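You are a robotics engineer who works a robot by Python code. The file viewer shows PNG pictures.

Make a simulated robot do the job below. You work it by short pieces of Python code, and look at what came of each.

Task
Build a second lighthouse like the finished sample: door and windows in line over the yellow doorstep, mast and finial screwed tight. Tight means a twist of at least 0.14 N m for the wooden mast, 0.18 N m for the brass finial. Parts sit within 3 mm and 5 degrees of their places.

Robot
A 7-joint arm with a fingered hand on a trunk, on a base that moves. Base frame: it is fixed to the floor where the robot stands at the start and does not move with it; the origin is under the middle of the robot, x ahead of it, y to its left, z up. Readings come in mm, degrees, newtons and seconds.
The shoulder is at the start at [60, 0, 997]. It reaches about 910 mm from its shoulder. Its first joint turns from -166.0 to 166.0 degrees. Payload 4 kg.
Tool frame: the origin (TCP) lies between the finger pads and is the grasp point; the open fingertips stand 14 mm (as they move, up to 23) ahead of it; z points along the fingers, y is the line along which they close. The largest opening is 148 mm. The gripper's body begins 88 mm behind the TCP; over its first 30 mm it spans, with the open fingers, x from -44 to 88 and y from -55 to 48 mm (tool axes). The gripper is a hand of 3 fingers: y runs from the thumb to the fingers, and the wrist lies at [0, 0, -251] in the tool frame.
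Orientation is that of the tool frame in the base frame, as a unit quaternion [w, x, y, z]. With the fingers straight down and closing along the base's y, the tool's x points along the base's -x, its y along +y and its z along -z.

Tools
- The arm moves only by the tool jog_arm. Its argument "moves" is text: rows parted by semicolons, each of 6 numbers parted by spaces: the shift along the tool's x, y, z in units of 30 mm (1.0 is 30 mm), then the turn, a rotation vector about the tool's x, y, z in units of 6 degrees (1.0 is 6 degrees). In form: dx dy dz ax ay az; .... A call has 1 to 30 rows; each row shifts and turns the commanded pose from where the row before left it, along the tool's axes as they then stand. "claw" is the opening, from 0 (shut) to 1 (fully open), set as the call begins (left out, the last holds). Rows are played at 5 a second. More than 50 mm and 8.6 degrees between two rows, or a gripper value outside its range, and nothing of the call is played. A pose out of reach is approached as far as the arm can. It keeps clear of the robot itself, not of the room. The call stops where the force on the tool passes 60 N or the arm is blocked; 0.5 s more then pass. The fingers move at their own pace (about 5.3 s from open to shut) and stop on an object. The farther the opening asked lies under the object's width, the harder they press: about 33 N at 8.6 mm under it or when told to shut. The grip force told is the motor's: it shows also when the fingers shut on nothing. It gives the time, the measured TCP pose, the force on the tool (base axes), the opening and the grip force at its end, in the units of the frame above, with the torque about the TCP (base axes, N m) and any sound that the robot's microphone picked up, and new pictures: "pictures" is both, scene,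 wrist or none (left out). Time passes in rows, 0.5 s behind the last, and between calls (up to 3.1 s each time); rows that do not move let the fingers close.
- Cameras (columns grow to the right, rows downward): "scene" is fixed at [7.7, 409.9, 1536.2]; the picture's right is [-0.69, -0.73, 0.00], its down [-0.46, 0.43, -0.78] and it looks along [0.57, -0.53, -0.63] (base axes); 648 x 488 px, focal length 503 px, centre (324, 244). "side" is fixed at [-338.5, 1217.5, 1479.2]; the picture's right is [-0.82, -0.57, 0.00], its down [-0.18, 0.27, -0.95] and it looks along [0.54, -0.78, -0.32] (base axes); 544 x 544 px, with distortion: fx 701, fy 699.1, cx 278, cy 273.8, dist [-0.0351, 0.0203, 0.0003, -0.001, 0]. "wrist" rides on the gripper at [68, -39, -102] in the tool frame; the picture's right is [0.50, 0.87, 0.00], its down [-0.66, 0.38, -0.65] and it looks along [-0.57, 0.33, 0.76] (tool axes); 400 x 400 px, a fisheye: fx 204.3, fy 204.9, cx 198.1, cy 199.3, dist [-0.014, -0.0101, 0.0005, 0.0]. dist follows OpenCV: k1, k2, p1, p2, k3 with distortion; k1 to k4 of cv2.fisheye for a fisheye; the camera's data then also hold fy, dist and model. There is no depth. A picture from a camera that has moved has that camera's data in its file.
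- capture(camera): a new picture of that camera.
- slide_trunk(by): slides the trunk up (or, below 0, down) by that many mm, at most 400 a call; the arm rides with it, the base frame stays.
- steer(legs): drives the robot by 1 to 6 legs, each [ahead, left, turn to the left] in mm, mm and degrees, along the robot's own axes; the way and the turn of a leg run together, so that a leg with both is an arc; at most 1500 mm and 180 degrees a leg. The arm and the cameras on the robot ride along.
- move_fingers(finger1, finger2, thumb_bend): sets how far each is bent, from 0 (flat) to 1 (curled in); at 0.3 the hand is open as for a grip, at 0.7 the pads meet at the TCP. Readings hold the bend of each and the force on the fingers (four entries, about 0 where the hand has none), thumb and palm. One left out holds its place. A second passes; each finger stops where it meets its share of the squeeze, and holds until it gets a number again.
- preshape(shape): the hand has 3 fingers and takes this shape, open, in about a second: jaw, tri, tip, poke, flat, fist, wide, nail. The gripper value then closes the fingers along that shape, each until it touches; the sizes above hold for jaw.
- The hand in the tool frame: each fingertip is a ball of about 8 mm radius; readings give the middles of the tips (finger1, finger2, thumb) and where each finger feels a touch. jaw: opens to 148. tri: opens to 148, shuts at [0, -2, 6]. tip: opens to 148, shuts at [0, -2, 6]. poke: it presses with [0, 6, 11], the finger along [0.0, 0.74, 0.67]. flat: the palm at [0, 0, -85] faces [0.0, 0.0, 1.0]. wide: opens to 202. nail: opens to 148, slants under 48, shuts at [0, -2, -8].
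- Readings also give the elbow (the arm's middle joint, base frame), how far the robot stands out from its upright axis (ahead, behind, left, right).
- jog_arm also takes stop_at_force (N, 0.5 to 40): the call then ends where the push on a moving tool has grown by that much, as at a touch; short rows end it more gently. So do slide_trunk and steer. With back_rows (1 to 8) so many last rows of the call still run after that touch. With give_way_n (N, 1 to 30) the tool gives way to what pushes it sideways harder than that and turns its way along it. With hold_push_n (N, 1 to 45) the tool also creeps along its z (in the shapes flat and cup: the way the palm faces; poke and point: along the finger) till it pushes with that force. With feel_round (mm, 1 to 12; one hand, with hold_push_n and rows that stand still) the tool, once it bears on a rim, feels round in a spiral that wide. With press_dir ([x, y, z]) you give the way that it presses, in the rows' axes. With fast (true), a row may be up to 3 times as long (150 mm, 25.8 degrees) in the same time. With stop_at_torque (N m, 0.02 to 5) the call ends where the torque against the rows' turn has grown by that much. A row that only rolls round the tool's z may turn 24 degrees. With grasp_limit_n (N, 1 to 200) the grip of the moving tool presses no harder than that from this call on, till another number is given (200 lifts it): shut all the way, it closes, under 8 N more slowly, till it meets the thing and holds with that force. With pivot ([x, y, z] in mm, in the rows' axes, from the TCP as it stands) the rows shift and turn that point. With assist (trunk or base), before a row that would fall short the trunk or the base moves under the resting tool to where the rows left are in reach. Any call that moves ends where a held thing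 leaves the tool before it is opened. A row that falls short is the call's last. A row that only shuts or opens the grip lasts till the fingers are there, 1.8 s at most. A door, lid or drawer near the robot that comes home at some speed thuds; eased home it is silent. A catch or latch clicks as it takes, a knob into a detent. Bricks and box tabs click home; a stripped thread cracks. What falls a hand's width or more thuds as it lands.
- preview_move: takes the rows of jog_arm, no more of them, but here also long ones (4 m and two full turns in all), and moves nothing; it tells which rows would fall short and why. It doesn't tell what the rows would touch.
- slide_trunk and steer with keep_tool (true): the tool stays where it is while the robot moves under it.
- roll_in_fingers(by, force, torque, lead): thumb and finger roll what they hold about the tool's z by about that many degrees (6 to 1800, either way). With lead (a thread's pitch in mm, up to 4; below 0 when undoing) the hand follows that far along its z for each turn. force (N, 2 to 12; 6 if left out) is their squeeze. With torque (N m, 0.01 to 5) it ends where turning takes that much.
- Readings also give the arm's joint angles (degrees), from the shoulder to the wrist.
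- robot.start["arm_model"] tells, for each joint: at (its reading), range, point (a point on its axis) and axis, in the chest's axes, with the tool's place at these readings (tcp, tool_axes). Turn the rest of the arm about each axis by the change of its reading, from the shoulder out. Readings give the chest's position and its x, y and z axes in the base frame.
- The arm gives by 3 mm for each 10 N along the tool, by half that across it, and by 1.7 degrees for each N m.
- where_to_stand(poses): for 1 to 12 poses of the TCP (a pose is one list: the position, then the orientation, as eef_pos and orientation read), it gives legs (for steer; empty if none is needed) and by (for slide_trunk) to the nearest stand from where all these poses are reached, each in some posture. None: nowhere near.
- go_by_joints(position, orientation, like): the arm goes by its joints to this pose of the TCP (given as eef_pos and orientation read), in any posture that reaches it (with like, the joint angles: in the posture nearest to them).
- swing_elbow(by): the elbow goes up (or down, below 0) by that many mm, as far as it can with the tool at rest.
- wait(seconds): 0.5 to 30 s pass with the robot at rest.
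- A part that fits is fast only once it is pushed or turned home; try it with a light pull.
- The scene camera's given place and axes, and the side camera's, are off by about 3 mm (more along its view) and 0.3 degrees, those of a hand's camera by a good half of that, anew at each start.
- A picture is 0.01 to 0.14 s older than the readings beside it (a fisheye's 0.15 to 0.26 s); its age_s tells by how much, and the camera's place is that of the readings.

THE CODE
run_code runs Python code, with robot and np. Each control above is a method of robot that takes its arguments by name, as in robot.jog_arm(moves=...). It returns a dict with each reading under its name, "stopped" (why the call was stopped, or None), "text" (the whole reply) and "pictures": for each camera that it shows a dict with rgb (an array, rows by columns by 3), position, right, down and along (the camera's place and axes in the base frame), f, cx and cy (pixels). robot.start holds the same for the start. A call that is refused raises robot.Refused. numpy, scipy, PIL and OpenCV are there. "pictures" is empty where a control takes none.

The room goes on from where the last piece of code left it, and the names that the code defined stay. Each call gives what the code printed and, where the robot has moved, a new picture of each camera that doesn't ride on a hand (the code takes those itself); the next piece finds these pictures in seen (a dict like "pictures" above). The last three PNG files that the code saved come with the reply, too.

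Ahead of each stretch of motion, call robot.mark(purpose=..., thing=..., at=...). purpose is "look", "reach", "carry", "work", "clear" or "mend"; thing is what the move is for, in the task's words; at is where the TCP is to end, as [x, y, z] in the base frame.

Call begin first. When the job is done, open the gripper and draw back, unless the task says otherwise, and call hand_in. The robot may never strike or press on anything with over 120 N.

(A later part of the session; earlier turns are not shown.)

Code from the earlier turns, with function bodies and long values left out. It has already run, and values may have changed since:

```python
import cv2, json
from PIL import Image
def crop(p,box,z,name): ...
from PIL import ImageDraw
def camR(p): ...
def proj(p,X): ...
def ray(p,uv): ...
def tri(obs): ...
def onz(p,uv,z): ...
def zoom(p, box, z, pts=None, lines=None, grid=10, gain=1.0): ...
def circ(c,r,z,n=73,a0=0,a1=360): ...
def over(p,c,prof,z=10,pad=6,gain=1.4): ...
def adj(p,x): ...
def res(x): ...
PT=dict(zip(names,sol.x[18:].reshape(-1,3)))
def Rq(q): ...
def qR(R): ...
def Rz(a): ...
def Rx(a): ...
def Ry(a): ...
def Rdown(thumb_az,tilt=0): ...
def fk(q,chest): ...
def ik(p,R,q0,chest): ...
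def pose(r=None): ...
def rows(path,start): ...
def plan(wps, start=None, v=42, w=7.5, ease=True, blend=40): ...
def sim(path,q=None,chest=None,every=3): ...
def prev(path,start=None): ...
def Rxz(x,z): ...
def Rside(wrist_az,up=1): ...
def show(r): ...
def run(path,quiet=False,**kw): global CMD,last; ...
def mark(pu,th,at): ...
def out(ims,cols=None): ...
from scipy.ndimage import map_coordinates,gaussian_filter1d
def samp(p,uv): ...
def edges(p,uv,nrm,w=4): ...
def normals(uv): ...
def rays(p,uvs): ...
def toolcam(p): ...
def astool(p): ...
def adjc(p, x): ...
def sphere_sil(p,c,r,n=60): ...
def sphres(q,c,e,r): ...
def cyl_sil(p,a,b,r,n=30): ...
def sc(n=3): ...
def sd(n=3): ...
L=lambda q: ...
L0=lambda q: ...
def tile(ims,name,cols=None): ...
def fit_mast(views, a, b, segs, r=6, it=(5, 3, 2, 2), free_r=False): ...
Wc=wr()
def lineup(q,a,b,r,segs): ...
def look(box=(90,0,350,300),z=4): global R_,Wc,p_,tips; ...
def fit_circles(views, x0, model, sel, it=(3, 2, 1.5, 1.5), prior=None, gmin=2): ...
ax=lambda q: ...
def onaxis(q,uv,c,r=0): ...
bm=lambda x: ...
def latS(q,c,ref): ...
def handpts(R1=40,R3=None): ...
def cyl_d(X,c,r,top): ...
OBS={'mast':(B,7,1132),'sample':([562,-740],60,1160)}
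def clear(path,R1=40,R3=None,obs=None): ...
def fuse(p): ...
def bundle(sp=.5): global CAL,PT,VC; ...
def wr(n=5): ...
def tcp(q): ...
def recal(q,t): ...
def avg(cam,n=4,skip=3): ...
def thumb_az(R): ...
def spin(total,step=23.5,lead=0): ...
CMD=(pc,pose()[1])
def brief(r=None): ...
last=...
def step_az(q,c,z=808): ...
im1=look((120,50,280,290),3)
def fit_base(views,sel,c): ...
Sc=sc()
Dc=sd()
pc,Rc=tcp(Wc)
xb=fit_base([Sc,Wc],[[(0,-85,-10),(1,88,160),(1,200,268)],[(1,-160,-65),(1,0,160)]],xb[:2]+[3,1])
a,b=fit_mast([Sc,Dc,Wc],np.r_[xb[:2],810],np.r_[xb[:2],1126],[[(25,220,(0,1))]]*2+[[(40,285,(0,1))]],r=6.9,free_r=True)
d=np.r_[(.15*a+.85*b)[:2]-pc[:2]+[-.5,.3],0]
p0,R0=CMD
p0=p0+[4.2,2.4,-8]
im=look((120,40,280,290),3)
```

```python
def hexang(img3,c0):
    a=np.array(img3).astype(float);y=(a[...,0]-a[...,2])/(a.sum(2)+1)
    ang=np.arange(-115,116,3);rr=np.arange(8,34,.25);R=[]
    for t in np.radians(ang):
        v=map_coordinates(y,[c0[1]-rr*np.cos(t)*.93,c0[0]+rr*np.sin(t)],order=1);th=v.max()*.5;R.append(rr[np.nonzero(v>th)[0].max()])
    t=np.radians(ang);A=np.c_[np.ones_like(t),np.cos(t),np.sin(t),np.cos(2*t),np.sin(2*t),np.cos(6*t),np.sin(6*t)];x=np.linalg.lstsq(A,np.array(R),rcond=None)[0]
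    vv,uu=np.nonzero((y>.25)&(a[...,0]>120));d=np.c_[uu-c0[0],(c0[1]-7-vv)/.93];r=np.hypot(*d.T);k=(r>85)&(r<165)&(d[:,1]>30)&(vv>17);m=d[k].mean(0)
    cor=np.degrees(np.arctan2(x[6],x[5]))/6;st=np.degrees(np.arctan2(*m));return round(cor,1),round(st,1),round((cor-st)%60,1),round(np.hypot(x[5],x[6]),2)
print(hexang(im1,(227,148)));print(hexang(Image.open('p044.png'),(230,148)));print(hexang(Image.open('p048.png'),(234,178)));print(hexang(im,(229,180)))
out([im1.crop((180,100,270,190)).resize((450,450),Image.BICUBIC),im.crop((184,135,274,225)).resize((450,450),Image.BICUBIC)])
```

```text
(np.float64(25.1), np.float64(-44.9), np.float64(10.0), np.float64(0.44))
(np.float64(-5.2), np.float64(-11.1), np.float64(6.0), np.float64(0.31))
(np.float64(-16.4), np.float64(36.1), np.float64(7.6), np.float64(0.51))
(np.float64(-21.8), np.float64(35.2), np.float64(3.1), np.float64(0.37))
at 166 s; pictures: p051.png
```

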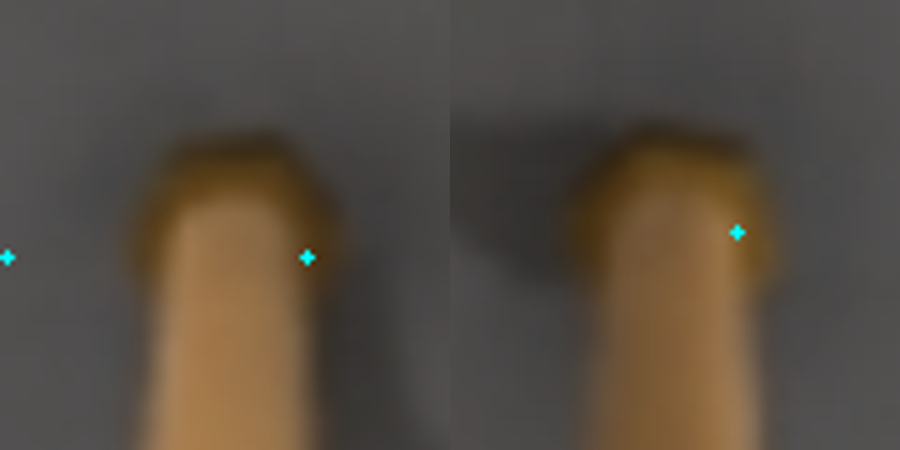

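```python
p0,R0=CMD;mark('work','mast',p0-[0,0,7])
run([(p0-[0,0,z],R0) for z in(2,4,6,7.5,7.5,7.5)],quiet=True);brief();print(last['mean force'])
r=run(spin(26,2),quiet=True,stop_at_torque=0.17);brief()
last=robot.wait(seconds=0.5);brief()
im=look((120,40,280,290),3);print(step_az(Wc,xb),hexang(im,(229,180)));out(im)
```

```text
az -92.3 z 1058.9 F [2.9, -1.0, 3.2] tq [-0.02, 0.01, 0.04] ff [19.6, 21.8, 22.0] c [-0.  -0.3  5.4] phi [ 3. -1. -1.]  
[3.24, -0.57, 2.6]
az -117.8 z 1058.5 F [-0.3, 0.9, 2.8] tq [-0.01, 0.03, 0.23] ff [21.8, 19.6, 25.3] c [1.  0.1 4.6] phi [-1. -5. -5.]  
az -117.8 z 1059.2 F [-3.9, -0.6, 3.1] tq [0.03, 0.04, 0.08] ff [15.8, 13.7, 12.7] c [-0.5 -2.2  3.7] phi [21. 53.  6.]  
(np.float64(164.0692566842725), np.float64(74.09243998251102), np.int64(284)) (np.float64(-26.7), np.float64(19.3), np.float64(14.0), np.float64(0.29))
at 173 s; pictures: scene, side, p052.png
```

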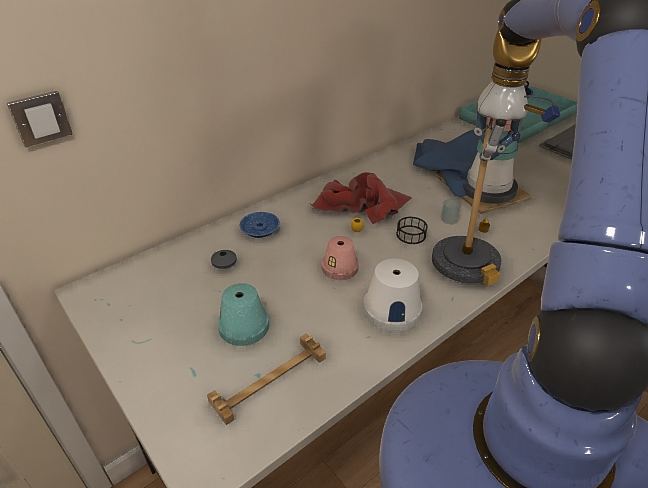

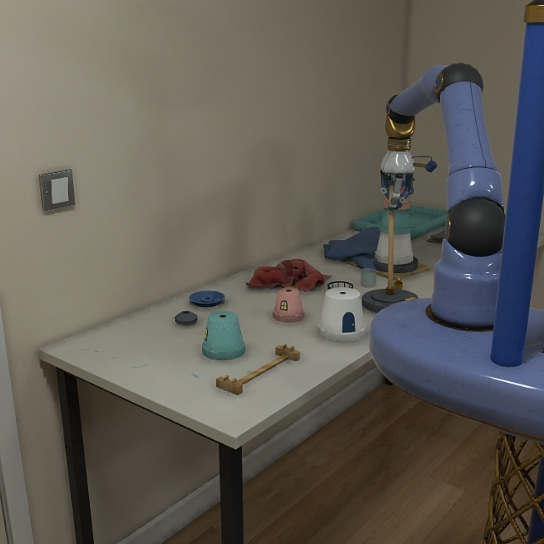

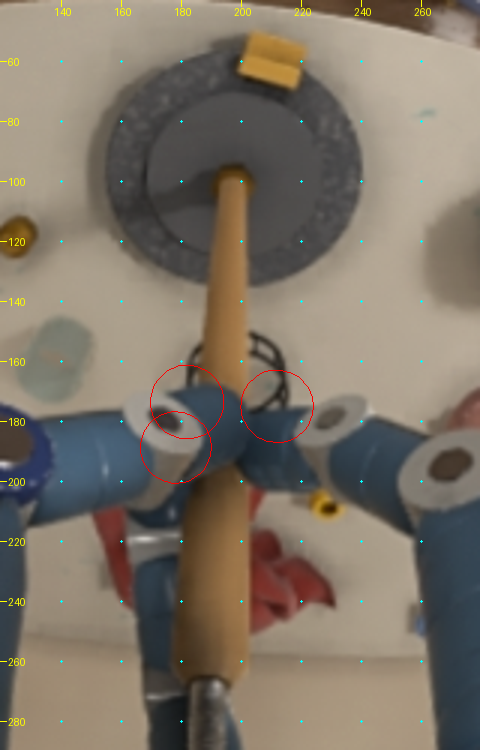

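```python
p0,R0=CMD;mark('clear','mast',p0+[0,0,110])
run([(p0+[0,0,z],R0) for z in(2,3,4,5,8)],claw=0.4,grasp_limit_n=12)
Sc=sc();Dc=sd();im=look((120,40,280,290),3)
TZ=780
POT={'white':dict(h=105.5,rt=43,rb=56,hr=19,rr=60),'teal':dict(h=88.5,rt=34,rb=46,hr=16,rr=50),'pink':dict(h=72.7,rt=27,rb=37,hr=13,rr=41)}
def rad_at(k,below): o=POT[k];return o['rt']+(o['rb']-o['rt'])*below/(o['h']-o['hr'])
def unwrap(q,k,top,az0,span=40,R=np.eye(3),z=6,dr=0.5):
    o=POT[k];A=np.radians(np.arange(az0-span,az0+span+.01,1/z));bl=np.arange(0,o['h']-o['hr'],1.2/z);AA,BB=np.meshgrid(A,bl);r=rad_at(k,BB)+dr
    X=np.stack([r*np.cos(AA),r*np.sin(AA),-BB],-1).reshape(-1,3)@R.T+top
    return samp(q,proj(q,X).reshape(*AA.shape,2)),np.degrees(A),bl
def unw_im(*a,gain=1.4,**kw):
    U,A,bl=unwrap(*a,**kw);im=Image.fromarray(np.clip(U*gain,0,255).astype(np.uint8));d=ImageDraw.Draw(im)
    for t in range(int(np.ceil(A[0]/5))*5,int(A[-1])+1,5):
        x=np.interp(t,A,np.arange(len(A)));d.line([x,0,x,10 if t%10==0 else 5],fill='red');d.line([x,im.height-8,x,im.height],fill='red')
        if t%10==0:d.text((x-8,12),str(t),fill='red')
    return im
def feat_az(q,k,top,az0,b0,b1,span=26,**kw):
    U,A,bl=unwrap(q,k,top,az0,span,**kw);o=[]
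    for bb in np.array_split(np.nonzero((bl>b0)&(bl<b1))[0],3):
        c=U[bb].mean(0);n=len(c);m=n//12;bg=np.linspace(c[:m].mean(0),c[-m:].mean(0),n);dv=np.linalg.norm(c/bg-1,axis=1)
        th=dv.max()*.45;i=np.nonzero(dv>th)[0];o.append(((A[i[0]]+A[i[-1]])/2,A[i[-1]]-A[i[0]]))
    return np.array(o).T.round(1).tolist()
print(feat_az(VC['S'],'white',PT['white'],134,55,82),feat_az(VC['D'],'white',PT['white'],134,55,82))
print(feat_az(VC['S'],'pink',PT['pink'],104,24,40),feat_az(VC['D'],'pink',PT['pink'],104,24,40))
out([unw_im(VC[c],k,PT[k],a) for c in 'SD' for k,a in(('white',134),('teal',60),('pink',104))],3)
```

```text
t 175.4 stop: None | pos [ 419.2 -425.8 1064.7] dcmd [-1.1  1.   0.2] rot err [-0.03 -0.11  0.06]
   ft_force [-0.7, 1.3, -0.1];   torque [-0.05, -0.01, -0.04];   opening 59.7;   finger_force 0.0;   bend [0.54, 0.54, 0.54];   finger forces [0.0, 0.1, 0.0, 0.1, 0.1, 0.0];   fingertips [[30.9, 18.5, 6.1], [-31.9, 18.7, 5.7], [-1.0, -37.7, 5.8]];   joint angles [59.9, 39.6, 17.1, 70.4, -11.4, 71.5, -105.0];   joints allow a turn about the tool's z of [310.0, -80.0];   chest position [0.3, -0.9, 1148.2];
[[137.8, 138.0, 138.0], [34.2, 34.3, 34.7]] [[137.9, 137.8, 137.8], [35.2, 34.8, 34.5]]
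[[101.0, 100.9, 100.5], [34.3, 34.8, 36.3]] [[101.7, 101.2, 101.2], [35.7, 36.7, 36.7]]
at 175 s; pictures: scene, side, p053.png
```

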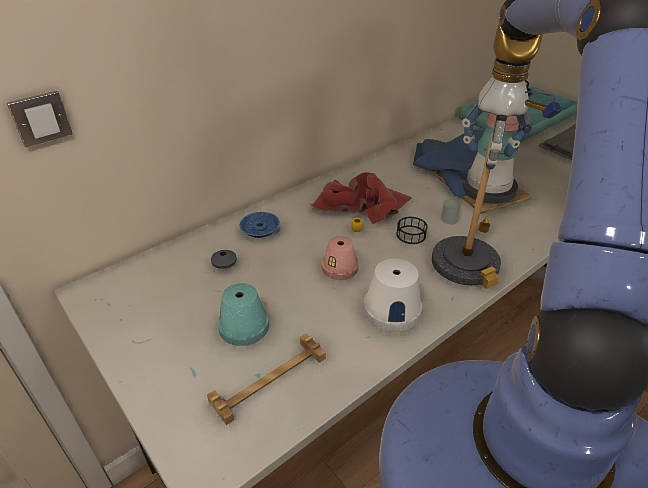

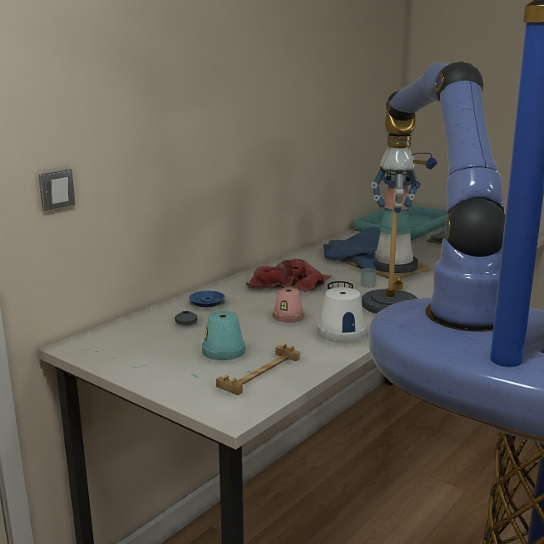

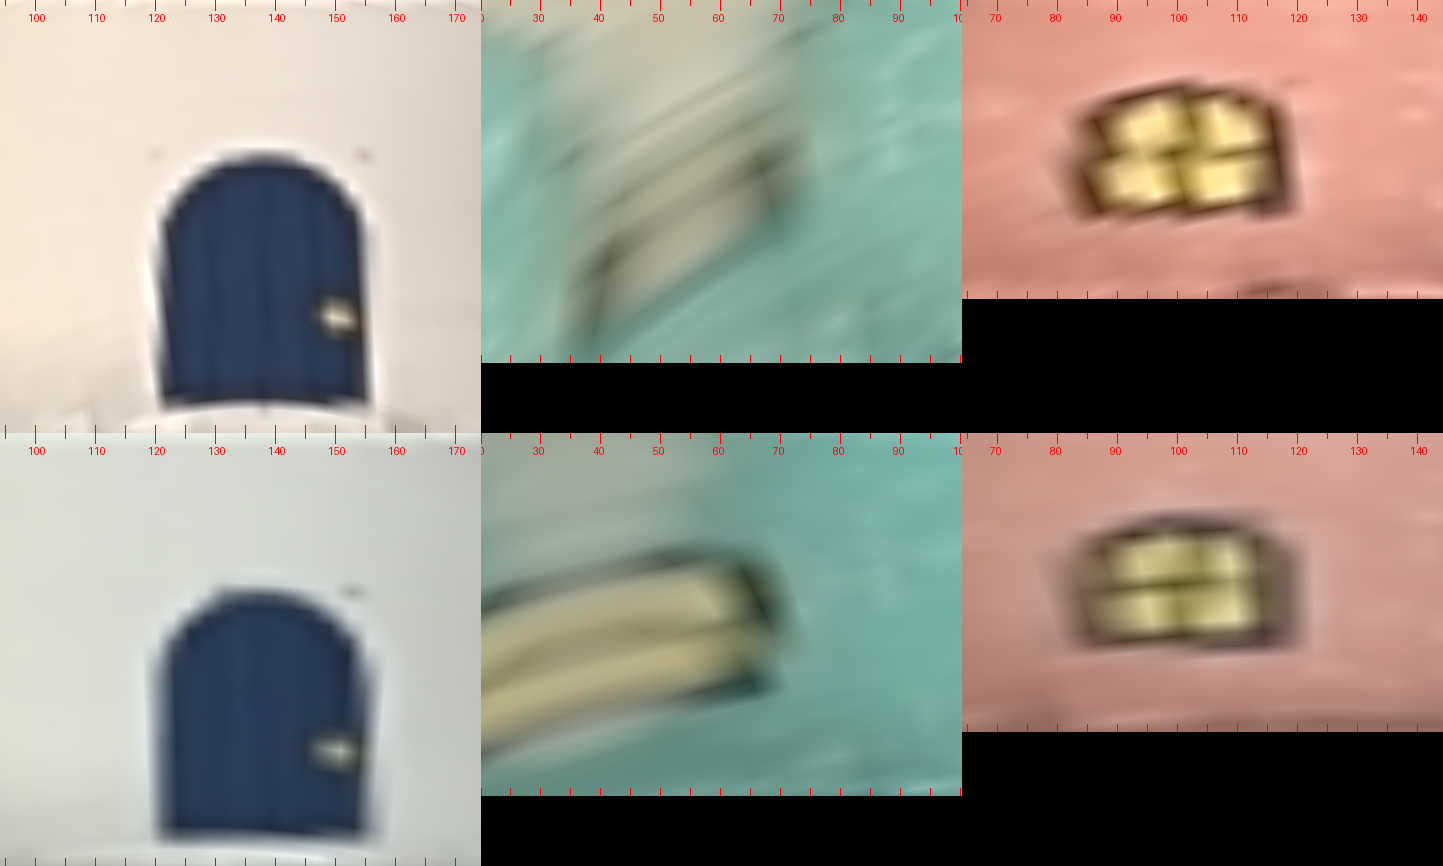

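```python
xb=fit_base([Sc,Wc],[[(0,-85,10),(1,88,160),(1,200,268)],[(1,-160,-45),(1,15,160)]],xb[:2])
a,b=fit_mast([Sc,Dc,Wc],np.r_[xb[:2],810],np.r_[xb[:2],1126],[[(25,220,(0,1))]]*2+[[(40,285,(0,1))]],r=6.9,free_r=True);print(a,b,tcp(Wc)[0])
xw=fit_base([Wc],[[(1,-160,-45),(1,15,160)]],xb[:2]);print([step_az(Wc,xw,xw[3]+k) for k in(-4,0,4)]);Wstep=Wc;Sstep=Sc;xstep=xw
B=np.r_[(a[:2]+b[:2]+xb[:2])/3,0];OBS['mast']=(B,7,1127);print(B)
def pot_pose(c,zpinch,az,t,d): R=Rdown(az,t);return np.array([c[0],c[1],zpinch])-R@[0,d,6],R
k='white';below=27;rho=rad_at(k,below)+6.5;d0=rho*np.tan(np.radians(30));tl=22;azg=178;top=PT[k]-[0,0,1]
Gp=pot_pose(top,top[2]-below,azg,tl,d0);print(rho,d0,Gp[0])
pc,Rc=tcp(Wc);CMD=(pc,pose()[1])
P=plan([(pc+[0,0,105],CMD[1]),(pc+[-25,110,90],Rdown(215,8)),(Gp[0]+[0,0,110],Gp[1]),(Gp[0]+[0,0,45],Gp[1])],blend=35);print(len(P));clear(P,60)
Hp=pot_pose(B,1140+105.5-below,azg+27,tl,d0-7);Ep=pot_pose(B,802+105.5-below,azg+27,tl,d0-7)
P2=plan([Gp,(Gp[0]+[0,0,250],Gp[1]),Hp,Ep],start=P[-1],blend=1)
sim(P+P2,every=4);prev((P+P2)[1::2])
out([zoom(Wc,(180,40,240,90),14,gain=1.3),zoom(Sc,(470,255,510,295),18,gain=1.3)])
```

```text
fit [ 419.07 -424.85   75.27  802.84] med res px 0.13
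fit r 6.98 med res 0.43
[ 418.98 -424.28  810.  ] [ 419.24 -424.24 1126.  ] [ 419.14 -426.   1065.61]
fit [ 419.3  -424.85   75.58  801.92] med res px 0.12
[(np.float64(164.67403685823243), np.float64(73.81931977326491), np.int64(255)), (np.float64(164.86361344316416), np.float64(73.83953503771599), np.int64(255)), (np.float64(165.05308418169463), np.float64(73.8605582298925), np.int64(255))]
[ 419.1  -424.46    0.  ]
53.55780346820809 30.921612249575013 [ 407.17 -190.29  851.87]
16
mast min clearance 12 at row 0; sample min clearance 238 at row 0; 
0 [ 419. -426. 1079.] [  60.   39.   17.   69.  -11.   73. -105.] 0.0 elbow [ 190. -202. 1388.]
4 [ 410. -388. 1165.] [ 60.  30.  17.  69.  -6.  82. -97.] 0.0 elbow [ 169. -168. 1422.]
8 [ 397. -285. 1108.] [ 60.  14.  17. 103.   8.  59. -74.] 0.0 elbow [ 127.  -96. 1466.]
12 [ 406. -200.  973.] [ 57.  16.  22. 133.  25.  16. -61.] 0.0 elbow [ 140. -100. 1462.]
16 [ 407. -190.  883.] [ 62.  34.  28. 136.  25.  -4. -64.] 0.0 elbow [ 176. -182. 1410.]
20 [ 407. -190.  971.] [ 59.  16.  25. 135.  25.  13. -58.] 0.0 elbow [ 137. -100. 1463.]
24 [ 406. -220. 1116.] [ 62.   1.  21. 121.  21.  44. -56.] 0.0 elbow [  89.  -28. 1485.]
28 [ 400. -369. 1185.] [ 70.  20.  17.  84.  16.  71. -77.] 0.0 elbow [ 120. -136. 1453.]
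32 [ 397. -435. 1123.] [ 72.  34.  16.  73.  13.  72. -88.] 0.0 elbow [ 137. -205. 1408.]
36 [ 397. -435.  959.] [ 73.  45.  16.  84.  14.  51. -95.] 0.0 elbow [ 148. -250. 1361.]
39 [ 397. -435.  877.] [ 73.  54.  16.  85.  13.  43. -98.] 0.0 elbow [ 157. -278. 1318.]
every row is in reach
fingertips at the last pose, as now bent (base frame): [[402.0, -398.0, 877.0], [429.0, -455.0, 878.0], [368.0, -449.0, 856.0]]
at 175 s; pictures: scene, side, p054.png
```

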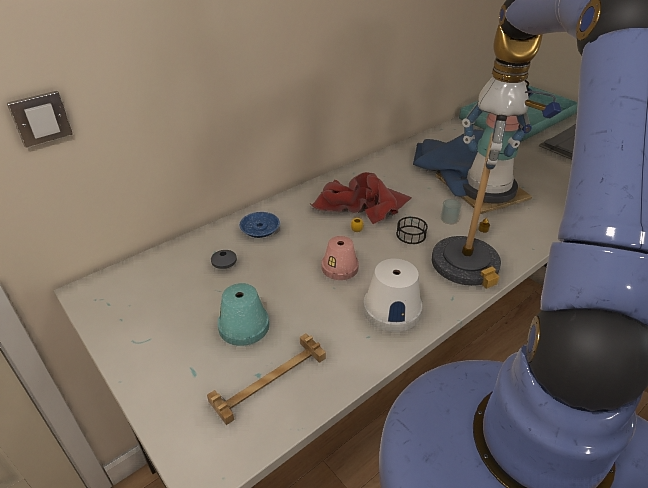

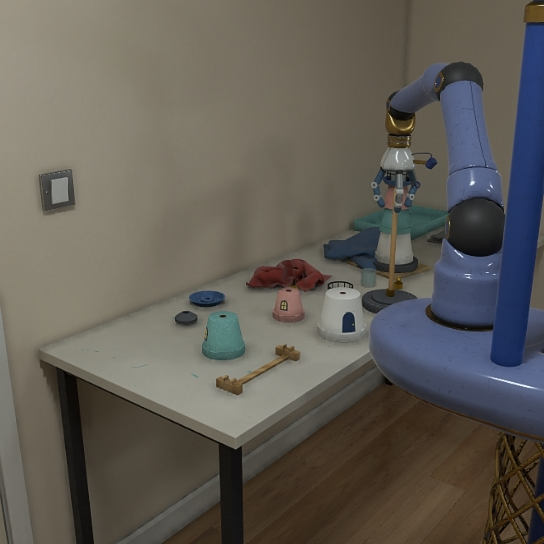

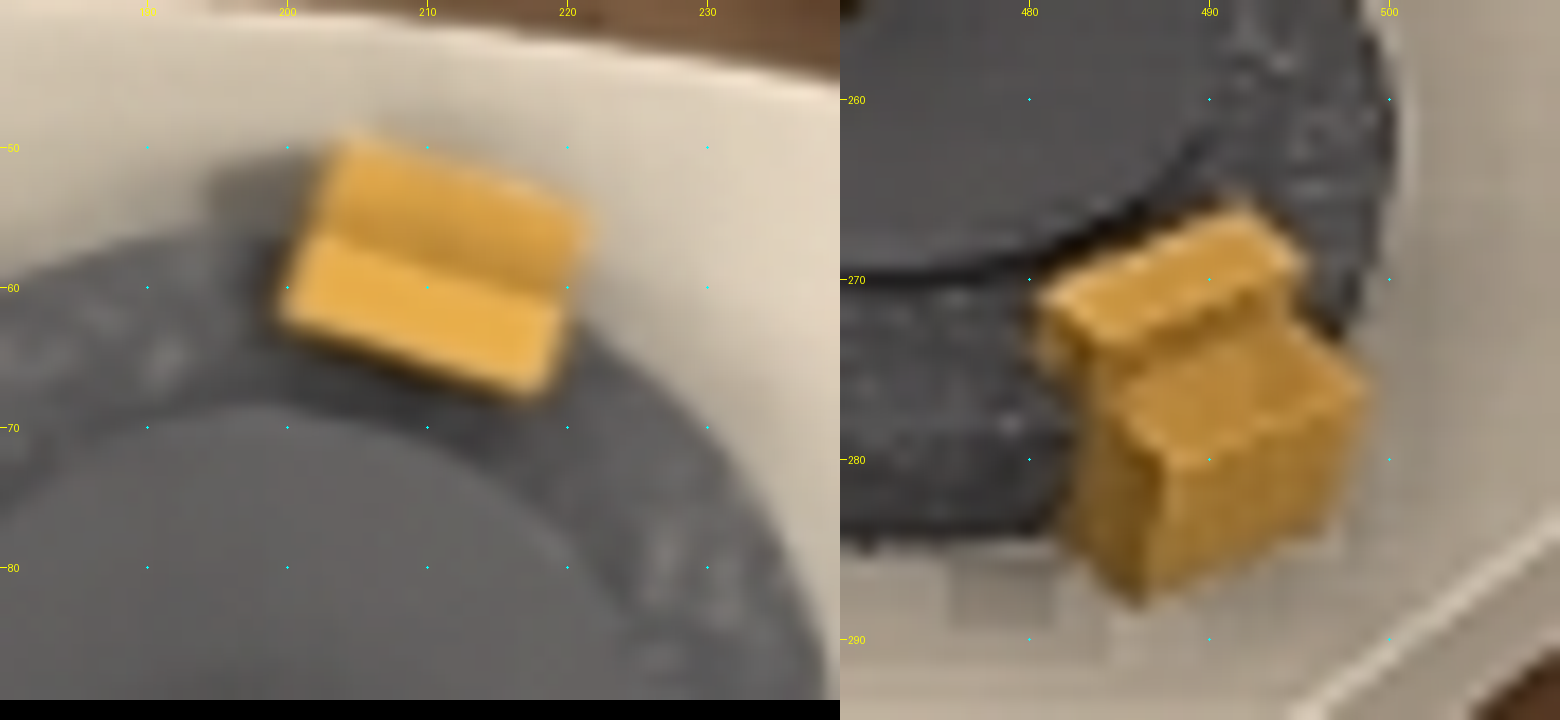

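```python
mark('reach','white pot with the door',Gp[0])
run(P+[P[-1]]*2,claw=0.92)
im=look((0,0,400,400),3);Ww=Wc;print(tcp(Wc)[0])
def pot_lines(q,k,top,R=np.eye(3)):
    o=POT[k];return [proj(q,circ([0,0],r,-z)@R.T+top) for r,z in((8,0),(o['rt'],0),(o['rr'],o['h']-o['hr']),(o['rr'],o['h']))]
out(zoom(Wc,(0,0,400,400),3,grid=20,lines=pot_lines(Wc,'white',PT['white'])))
```

```text
t 179.1 stop: None | pos [ 408.1 -189.5  894.4] dcmd [ 0.9  0.8 -2.5] rot err [-0.03 -0.09  0.01]
   ft_force [-0.3, 0.8, 0.1];   mean force [0.27, -0.02, -0.46];   torque [0.01, 0.03, 0.0];   opening 137.3;   finger_force 0.0;   bend [0.33, 0.33, 0.33];   finger forces [0.1, 0.0, 0.0, 0.1, 0.0, 0.0];   fingertips [[65.9, 37.2, 6.2], [-65.8, 37.5, 5.8], [0.2, -76.0, 5.5]];   joint angles [62.2, 31.2, 28.6, 136.0, 30.1, -2.2, -67.8];   joints allow a turn about the tool's z of [300.0, -220.0];   chest position [0.2, -0.7, 1148.2];
[ 408.26 -188.84  894.7 ]
at 179 s; pictures: scene, side, p055.png
```

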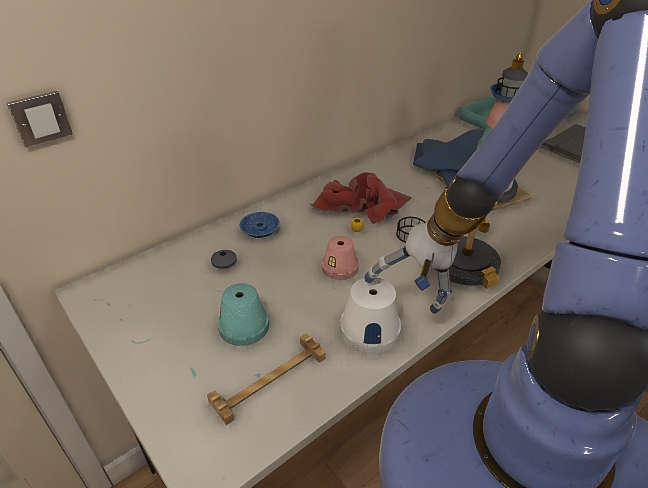

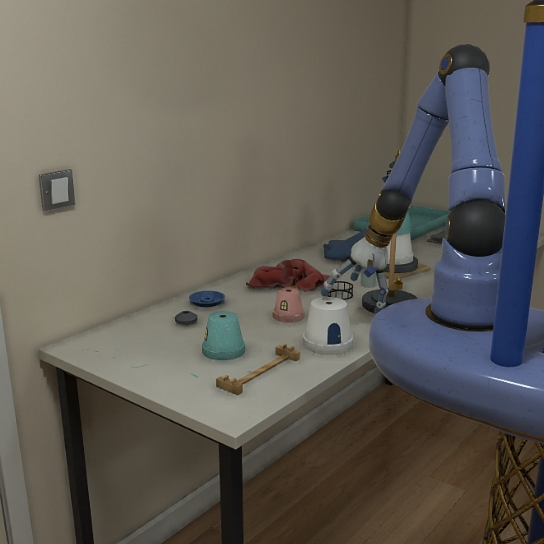

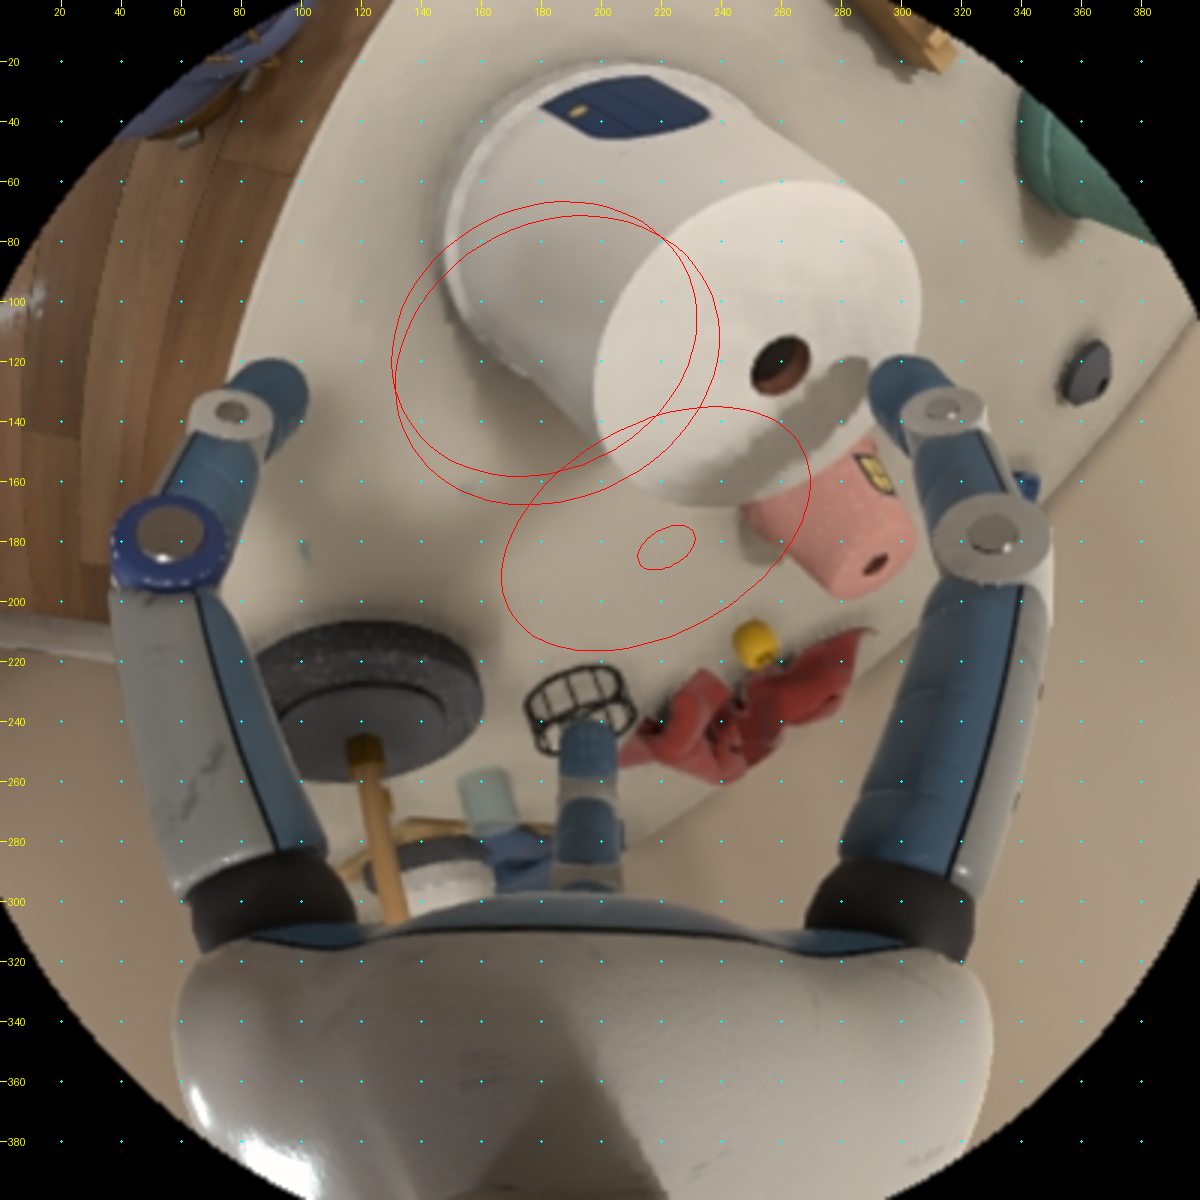

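```python
print(last['text'])
for p,R in P[-8:]: print(p.round(),round(thumb_az(R)),(p+R@[66,37,6]).round(),(p+R@[0,-76,6]).round())
Sc=sc();Dc=sd()
def hole(q,uv,w=14):
    u,v=int(uv[0]),int(uv[1]);a=q['rgb'][v-w:v+w+1,u-w:u+w+1].astype(float)[...,1];bg=np.percentile(a,70);m=np.clip((bg*.8-a)/(bg*.3),0,1)
    n,lab=cv2.connectedComponents((m>0).astype(np.uint8));k=max(range(1,n),key=lambda i:(m*(lab==i)*np.exp(-((np.indices(a.shape)-w)**2).sum(0)/(w*w/2))).sum());m=m*(lab==k)
    vv,uu=np.indices(a.shape);return np.array([(m*uu).sum()/m.sum()+u-w,(m*vv).sum()/m.sum()+v-w])
hs,hd,hw=hole(Sc,(373,292),8),hole(Dc,(328,303),5),hole(Wc,(259.5,121),16);print(hs,hd,hw)
print(tri([(Sc,hs),(Dc,hd),(Wc,hw)]))
out([zoom(Sc,(330,265,420,365),9,gain=1.2),zoom(Wc,(230,130,380,260),7,gain=1.2,pts=proj(Wc,[PT['pink'],PT['bead'],PT['roof'],PT['cloth']]))])
```

```text
time_s: 179.1
eef_pos: [408.1, -189.5, 894.4]
orientation: [0.138, 0.706, 0.682, 0.133]
ft_force: [-0.3, 0.8, 0.1]
mean force: [0.27, -0.02, -0.46]
torque: [0.01, 0.03, 0.0]
opening: 137.3
finger_force: 0.0
shape: tip
bend: [0.33, 0.33, 0.33]
finger forces: [0.1, 0.0, 0.0, 0.1, 0.0, 0.0]
fingertips: [[65.9, 37.2, 6.2], [-65.8, 37.5, 5.8], [0.2, -76.0, 5.5]]
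joint angles: [62.2, 31.2, 28.6, 136.0, 30.1, -2.2, -67.8]
elbow: [170.0, -172.8, 1417.5]
joints allow a turn about the tool's z of: [300.0, -220.0]
trunk travel left (down, up): [-583.0, 7.0]
robot x, y, heading: [0.2, 3.0, 0.4]
stands out: [461.0, 285.0, 304.0, 271.0]
chest position: [0.2, -0.7, 1148.2]
chest axes: [[1.0, 0.0, 0.0001], [0.0, 1.0, -0.0001], [-0.0001, 0.0001, 1.0]]
[ 397. -285. 1108.] -154 [ 402. -209. 1108.] [ 332. -317. 1087.]
[ 400. -263. 1075.] -160 [ 413. -189. 1076.] [ 332. -288. 1051.]
[ 402. -242. 1041.] -167 [ 423. -169. 1044.] [ 333. -258. 1014.]
[ 404. -220. 1008.] -173 [ 433. -150. 1013.] [ 335. -229.  978.]
[ 406. -200.  973.] -180 [ 442. -133.  981.] [ 337. -200.  940.]
[ 407. -191.  936.] 178 [ 446. -126.  945.] [ 339. -188.  902.]
[ 407. -190.  910.] 178 [ 446. -126.  918.] [ 339. -188.  876.]
[ 407. -190.  897.] 178 [ 446. -126.  905.] [ 339. -188.  863.]
[372.65 291.6 ] [328.49 302.53] [261.71 123.59]
(array([ 444.5 , -135.68,  873.21]), [array([ 1.1, -3.1]), array([-0.2,  1. ]), array([-0.2, -5.7])])
at 179 s; pictures: p056.png
```

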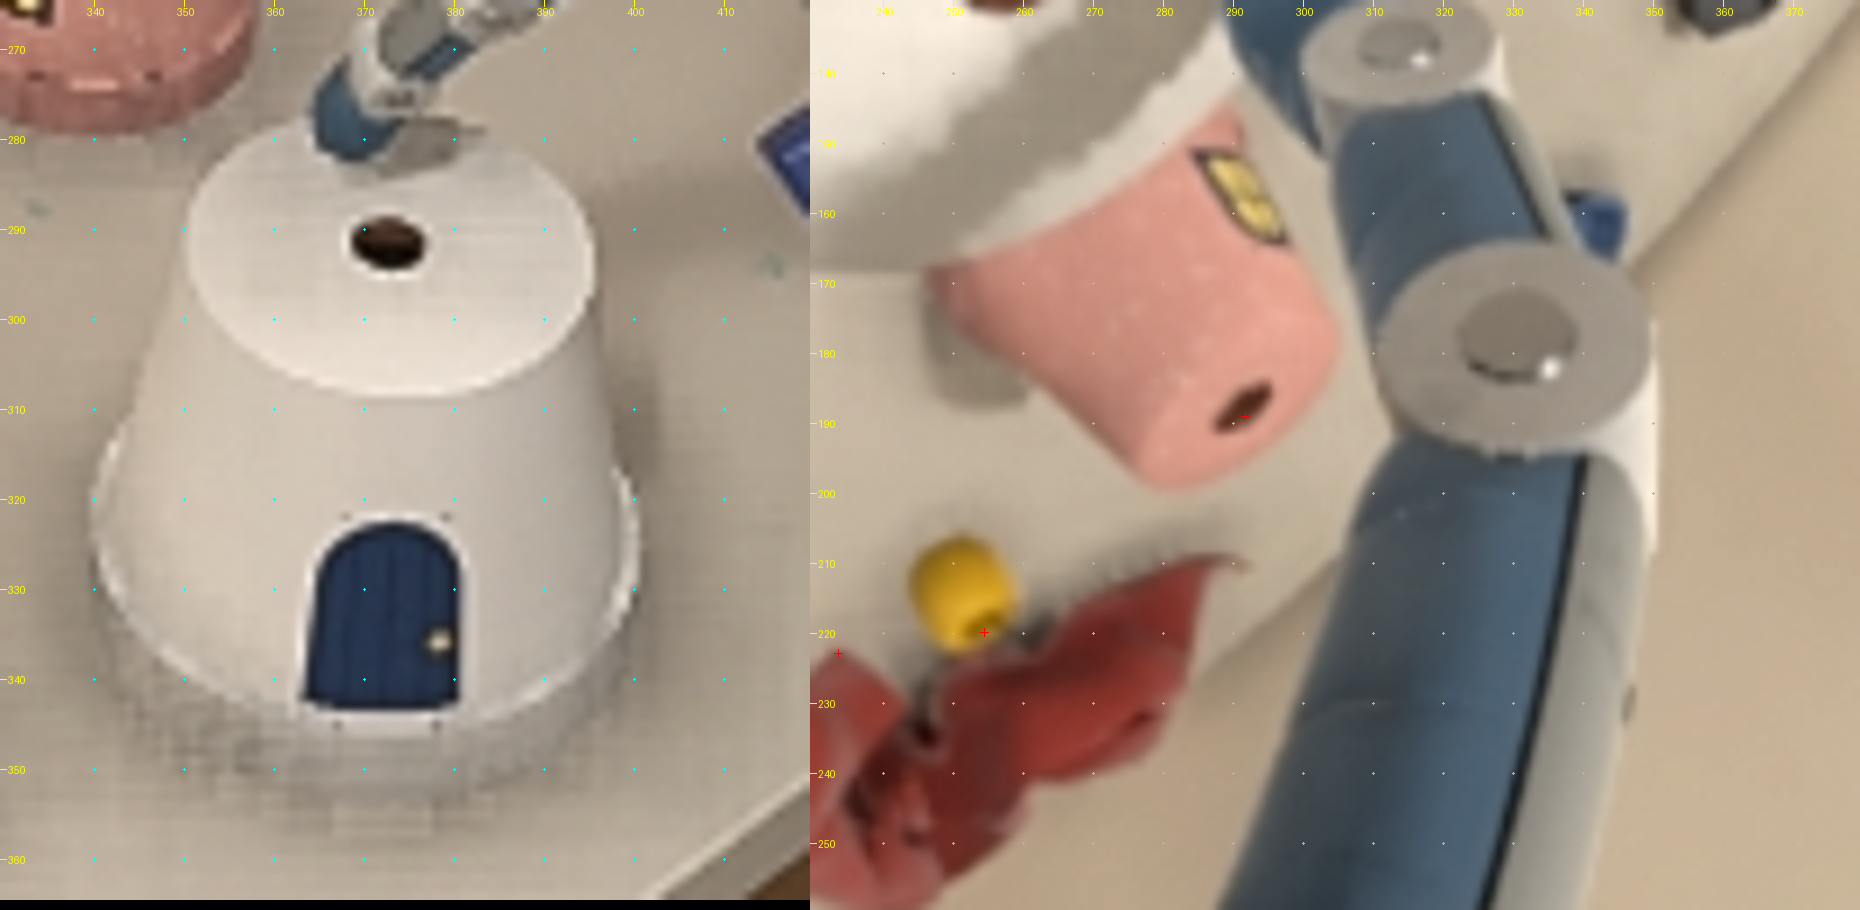

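```python
hw=np.array([259.5,121.2]);print(onz(Sc,hs,885.5),onz(Dc,hd,885.5),onz(Wc,hw,885.5))
last=robot.wait(seconds=0.5);look();Sc=sc();Dc=sd();hs,hd=hole(Sc,(373,292),8),hole(Dc,(328,303),5);print(hs,hd)
top=onz(Sc,hs,885.5);print(top)
out([zoom(Sc,(330,255,430,365),8,gain=1.2,lines=pot_lines(Sc,'white',top)),zoom(Wc,(130,0,330,200),5,gain=1.1,lines=pot_lines(Wc,'white',top))])
```

```text
[ 432.34 -117.99  885.5 ] [ 431.39 -114.01  885.5 ] [ 432.15 -136.17  885.5 ]
[366.33 298.3 ] [324.98 305.41]
[428.46 -96.65 885.5 ]
at 180 s; pictures: scene, side, p057.png
```

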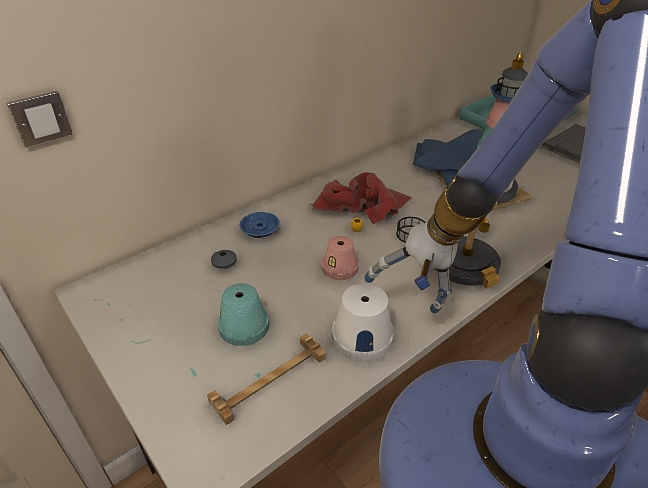

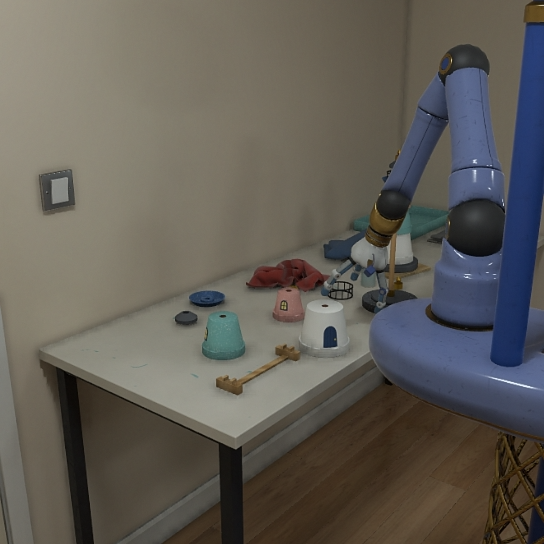

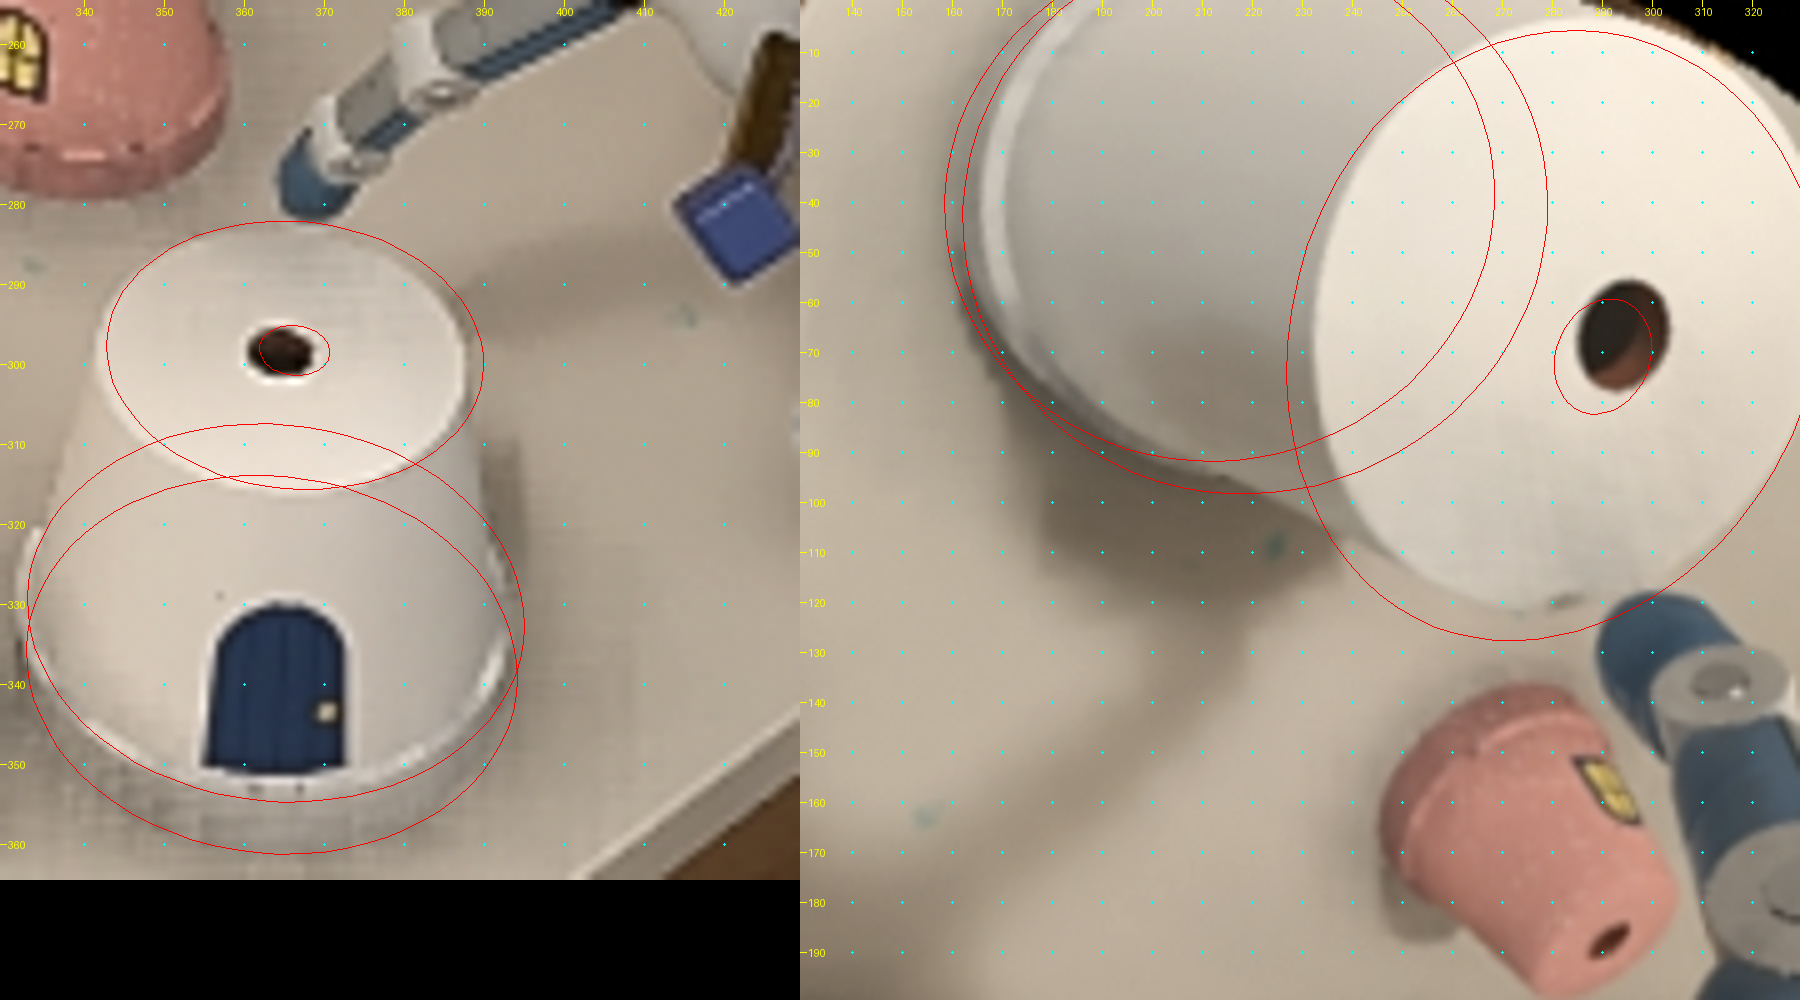

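```python
hs,hd=hole(Sc,(364,298),8),hole(Dc,(324,305),5);hw=np.array([294.2,66.6]);print(onz(Sc,hs,885.5),onz(Dc,hd,885.5),onz(Wc,hw,885.5))
top,e=tri([(Sc,hs),(Dc,hd),(Wc,hw)]);print(top,e)
print(feat_az(Sc,'white',onz(Sc,hs,885.7),136,55,82),feat_az(Dc,'white',onz(Dc,hd,885.7),136,55,82))
azg=178;Gp=pot_pose(top,884.8-below,azg,tl,d0);pc,Rc=tcp(Wc);CMD=(pc,pose()[1])
P=plan([(pc+[0,20,10],Gp[1]),(Gp[0]+[0,0,52],Gp[1]),(Gp[0]+[0,0,40],Gp[1])],v=30,blend=20);prev(P+[Gp]);sim(P+[Gp],every=2)
```

```text
[430.22 -93.77 885.5 ] [429.7  -93.03 885.5 ] [428.84 -92.59 885.5 ]
[429.39 -92.81 885.77] [array([-0. ,  0.4]), array([ 0.1, -0.1]), array([0.6, 0.9])]
[[136.1, 136.2, 136.2], [34.2, 34.0, 34.3]] [[136.3, 136.2, 136.0], [34.7, 34.7, 34.7]]
every row is in reach
fingertips at the last pose, as now bent (base frame): [[439.0, -29.0, 862.0], [434.0, -161.0, 862.0], [331.0, -91.0, 819.0]]
0 [ 408. -181.  899.] [ 61.  30.  29. 137.  31.  -3. -67.] 0.0 elbow [ 171. -165. 1423.]
2 [ 404. -135.  904.] [ 58.  28.  32. 142.  34.  -7. -64.] 0.0 elbow [ 175. -145. 1432.]
4 [399. -92. 899.] [ 54.  28.  36. 147.  37. -14. -60.] 0.0 elbow [ 187. -137. 1431.]
6 [398. -92. 852.] [ 54.  41.  35. 145.  31. -24. -59.] 0.0 elbow [ 221. -184. 1384.]
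at 180 s; pictures: scene, side
```

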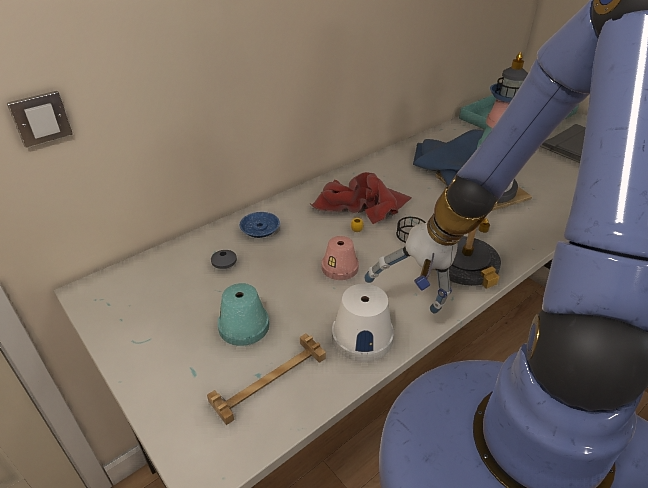

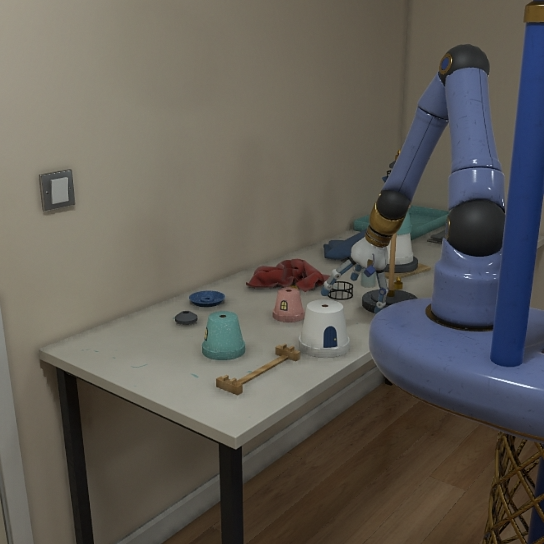

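```python
azg=188;Gp=pot_pose(top,884.8-below,azg,tl,d0);mark('reach','white pot with the door',Gp[0])
P=plan([(pc+[0,20,10],CMD[1]),(Gp[0]+[0,0,52],Gp[1]),(Gp[0]+[0,0,36],Gp[1])],v=32,blend=20)
run(P+[P[-1]]*2)
im=look((0,0,400,400),3);print(tcp(Wc)[0])
out(zoom(Wc,(60,20,360,300),4,grid=20,lines=pot_lines(Wc,'white',top)))
```

```text
t 181.4 stop: None | pos [397.5 -97.1 889. ] dcmd [-1.3  0.   1.2] rot err [-0.19 -0.08 -0.19]
   ft_force [-0.4, -0.7, -0.3];   mean force [0.22, -0.12, 0.08];   torque [0.01, -0.01, -0.05];   opening 137.3;   finger_force 0.1;   bend [0.33, 0.33, 0.33];   finger forces [0.1, 0.1, 0.1, 0.0, 0.1, 0.0];   fingertips [[65.9, 37.2, 6.2], [-65.8, 37.5, 5.8], [0.2, -76.0, 5.5]];   joint angles [57.8, 31.1, 35.8, 144.8, 28.1, -10.3, -65.3];   joints allow a turn about the tool's z of [310.0, -230.0];   chest position [0.3, -0.7, 1148.2];
[397.44 -97.23 889.3 ]
at 181 s; pictures: scene, side, p058.png
```

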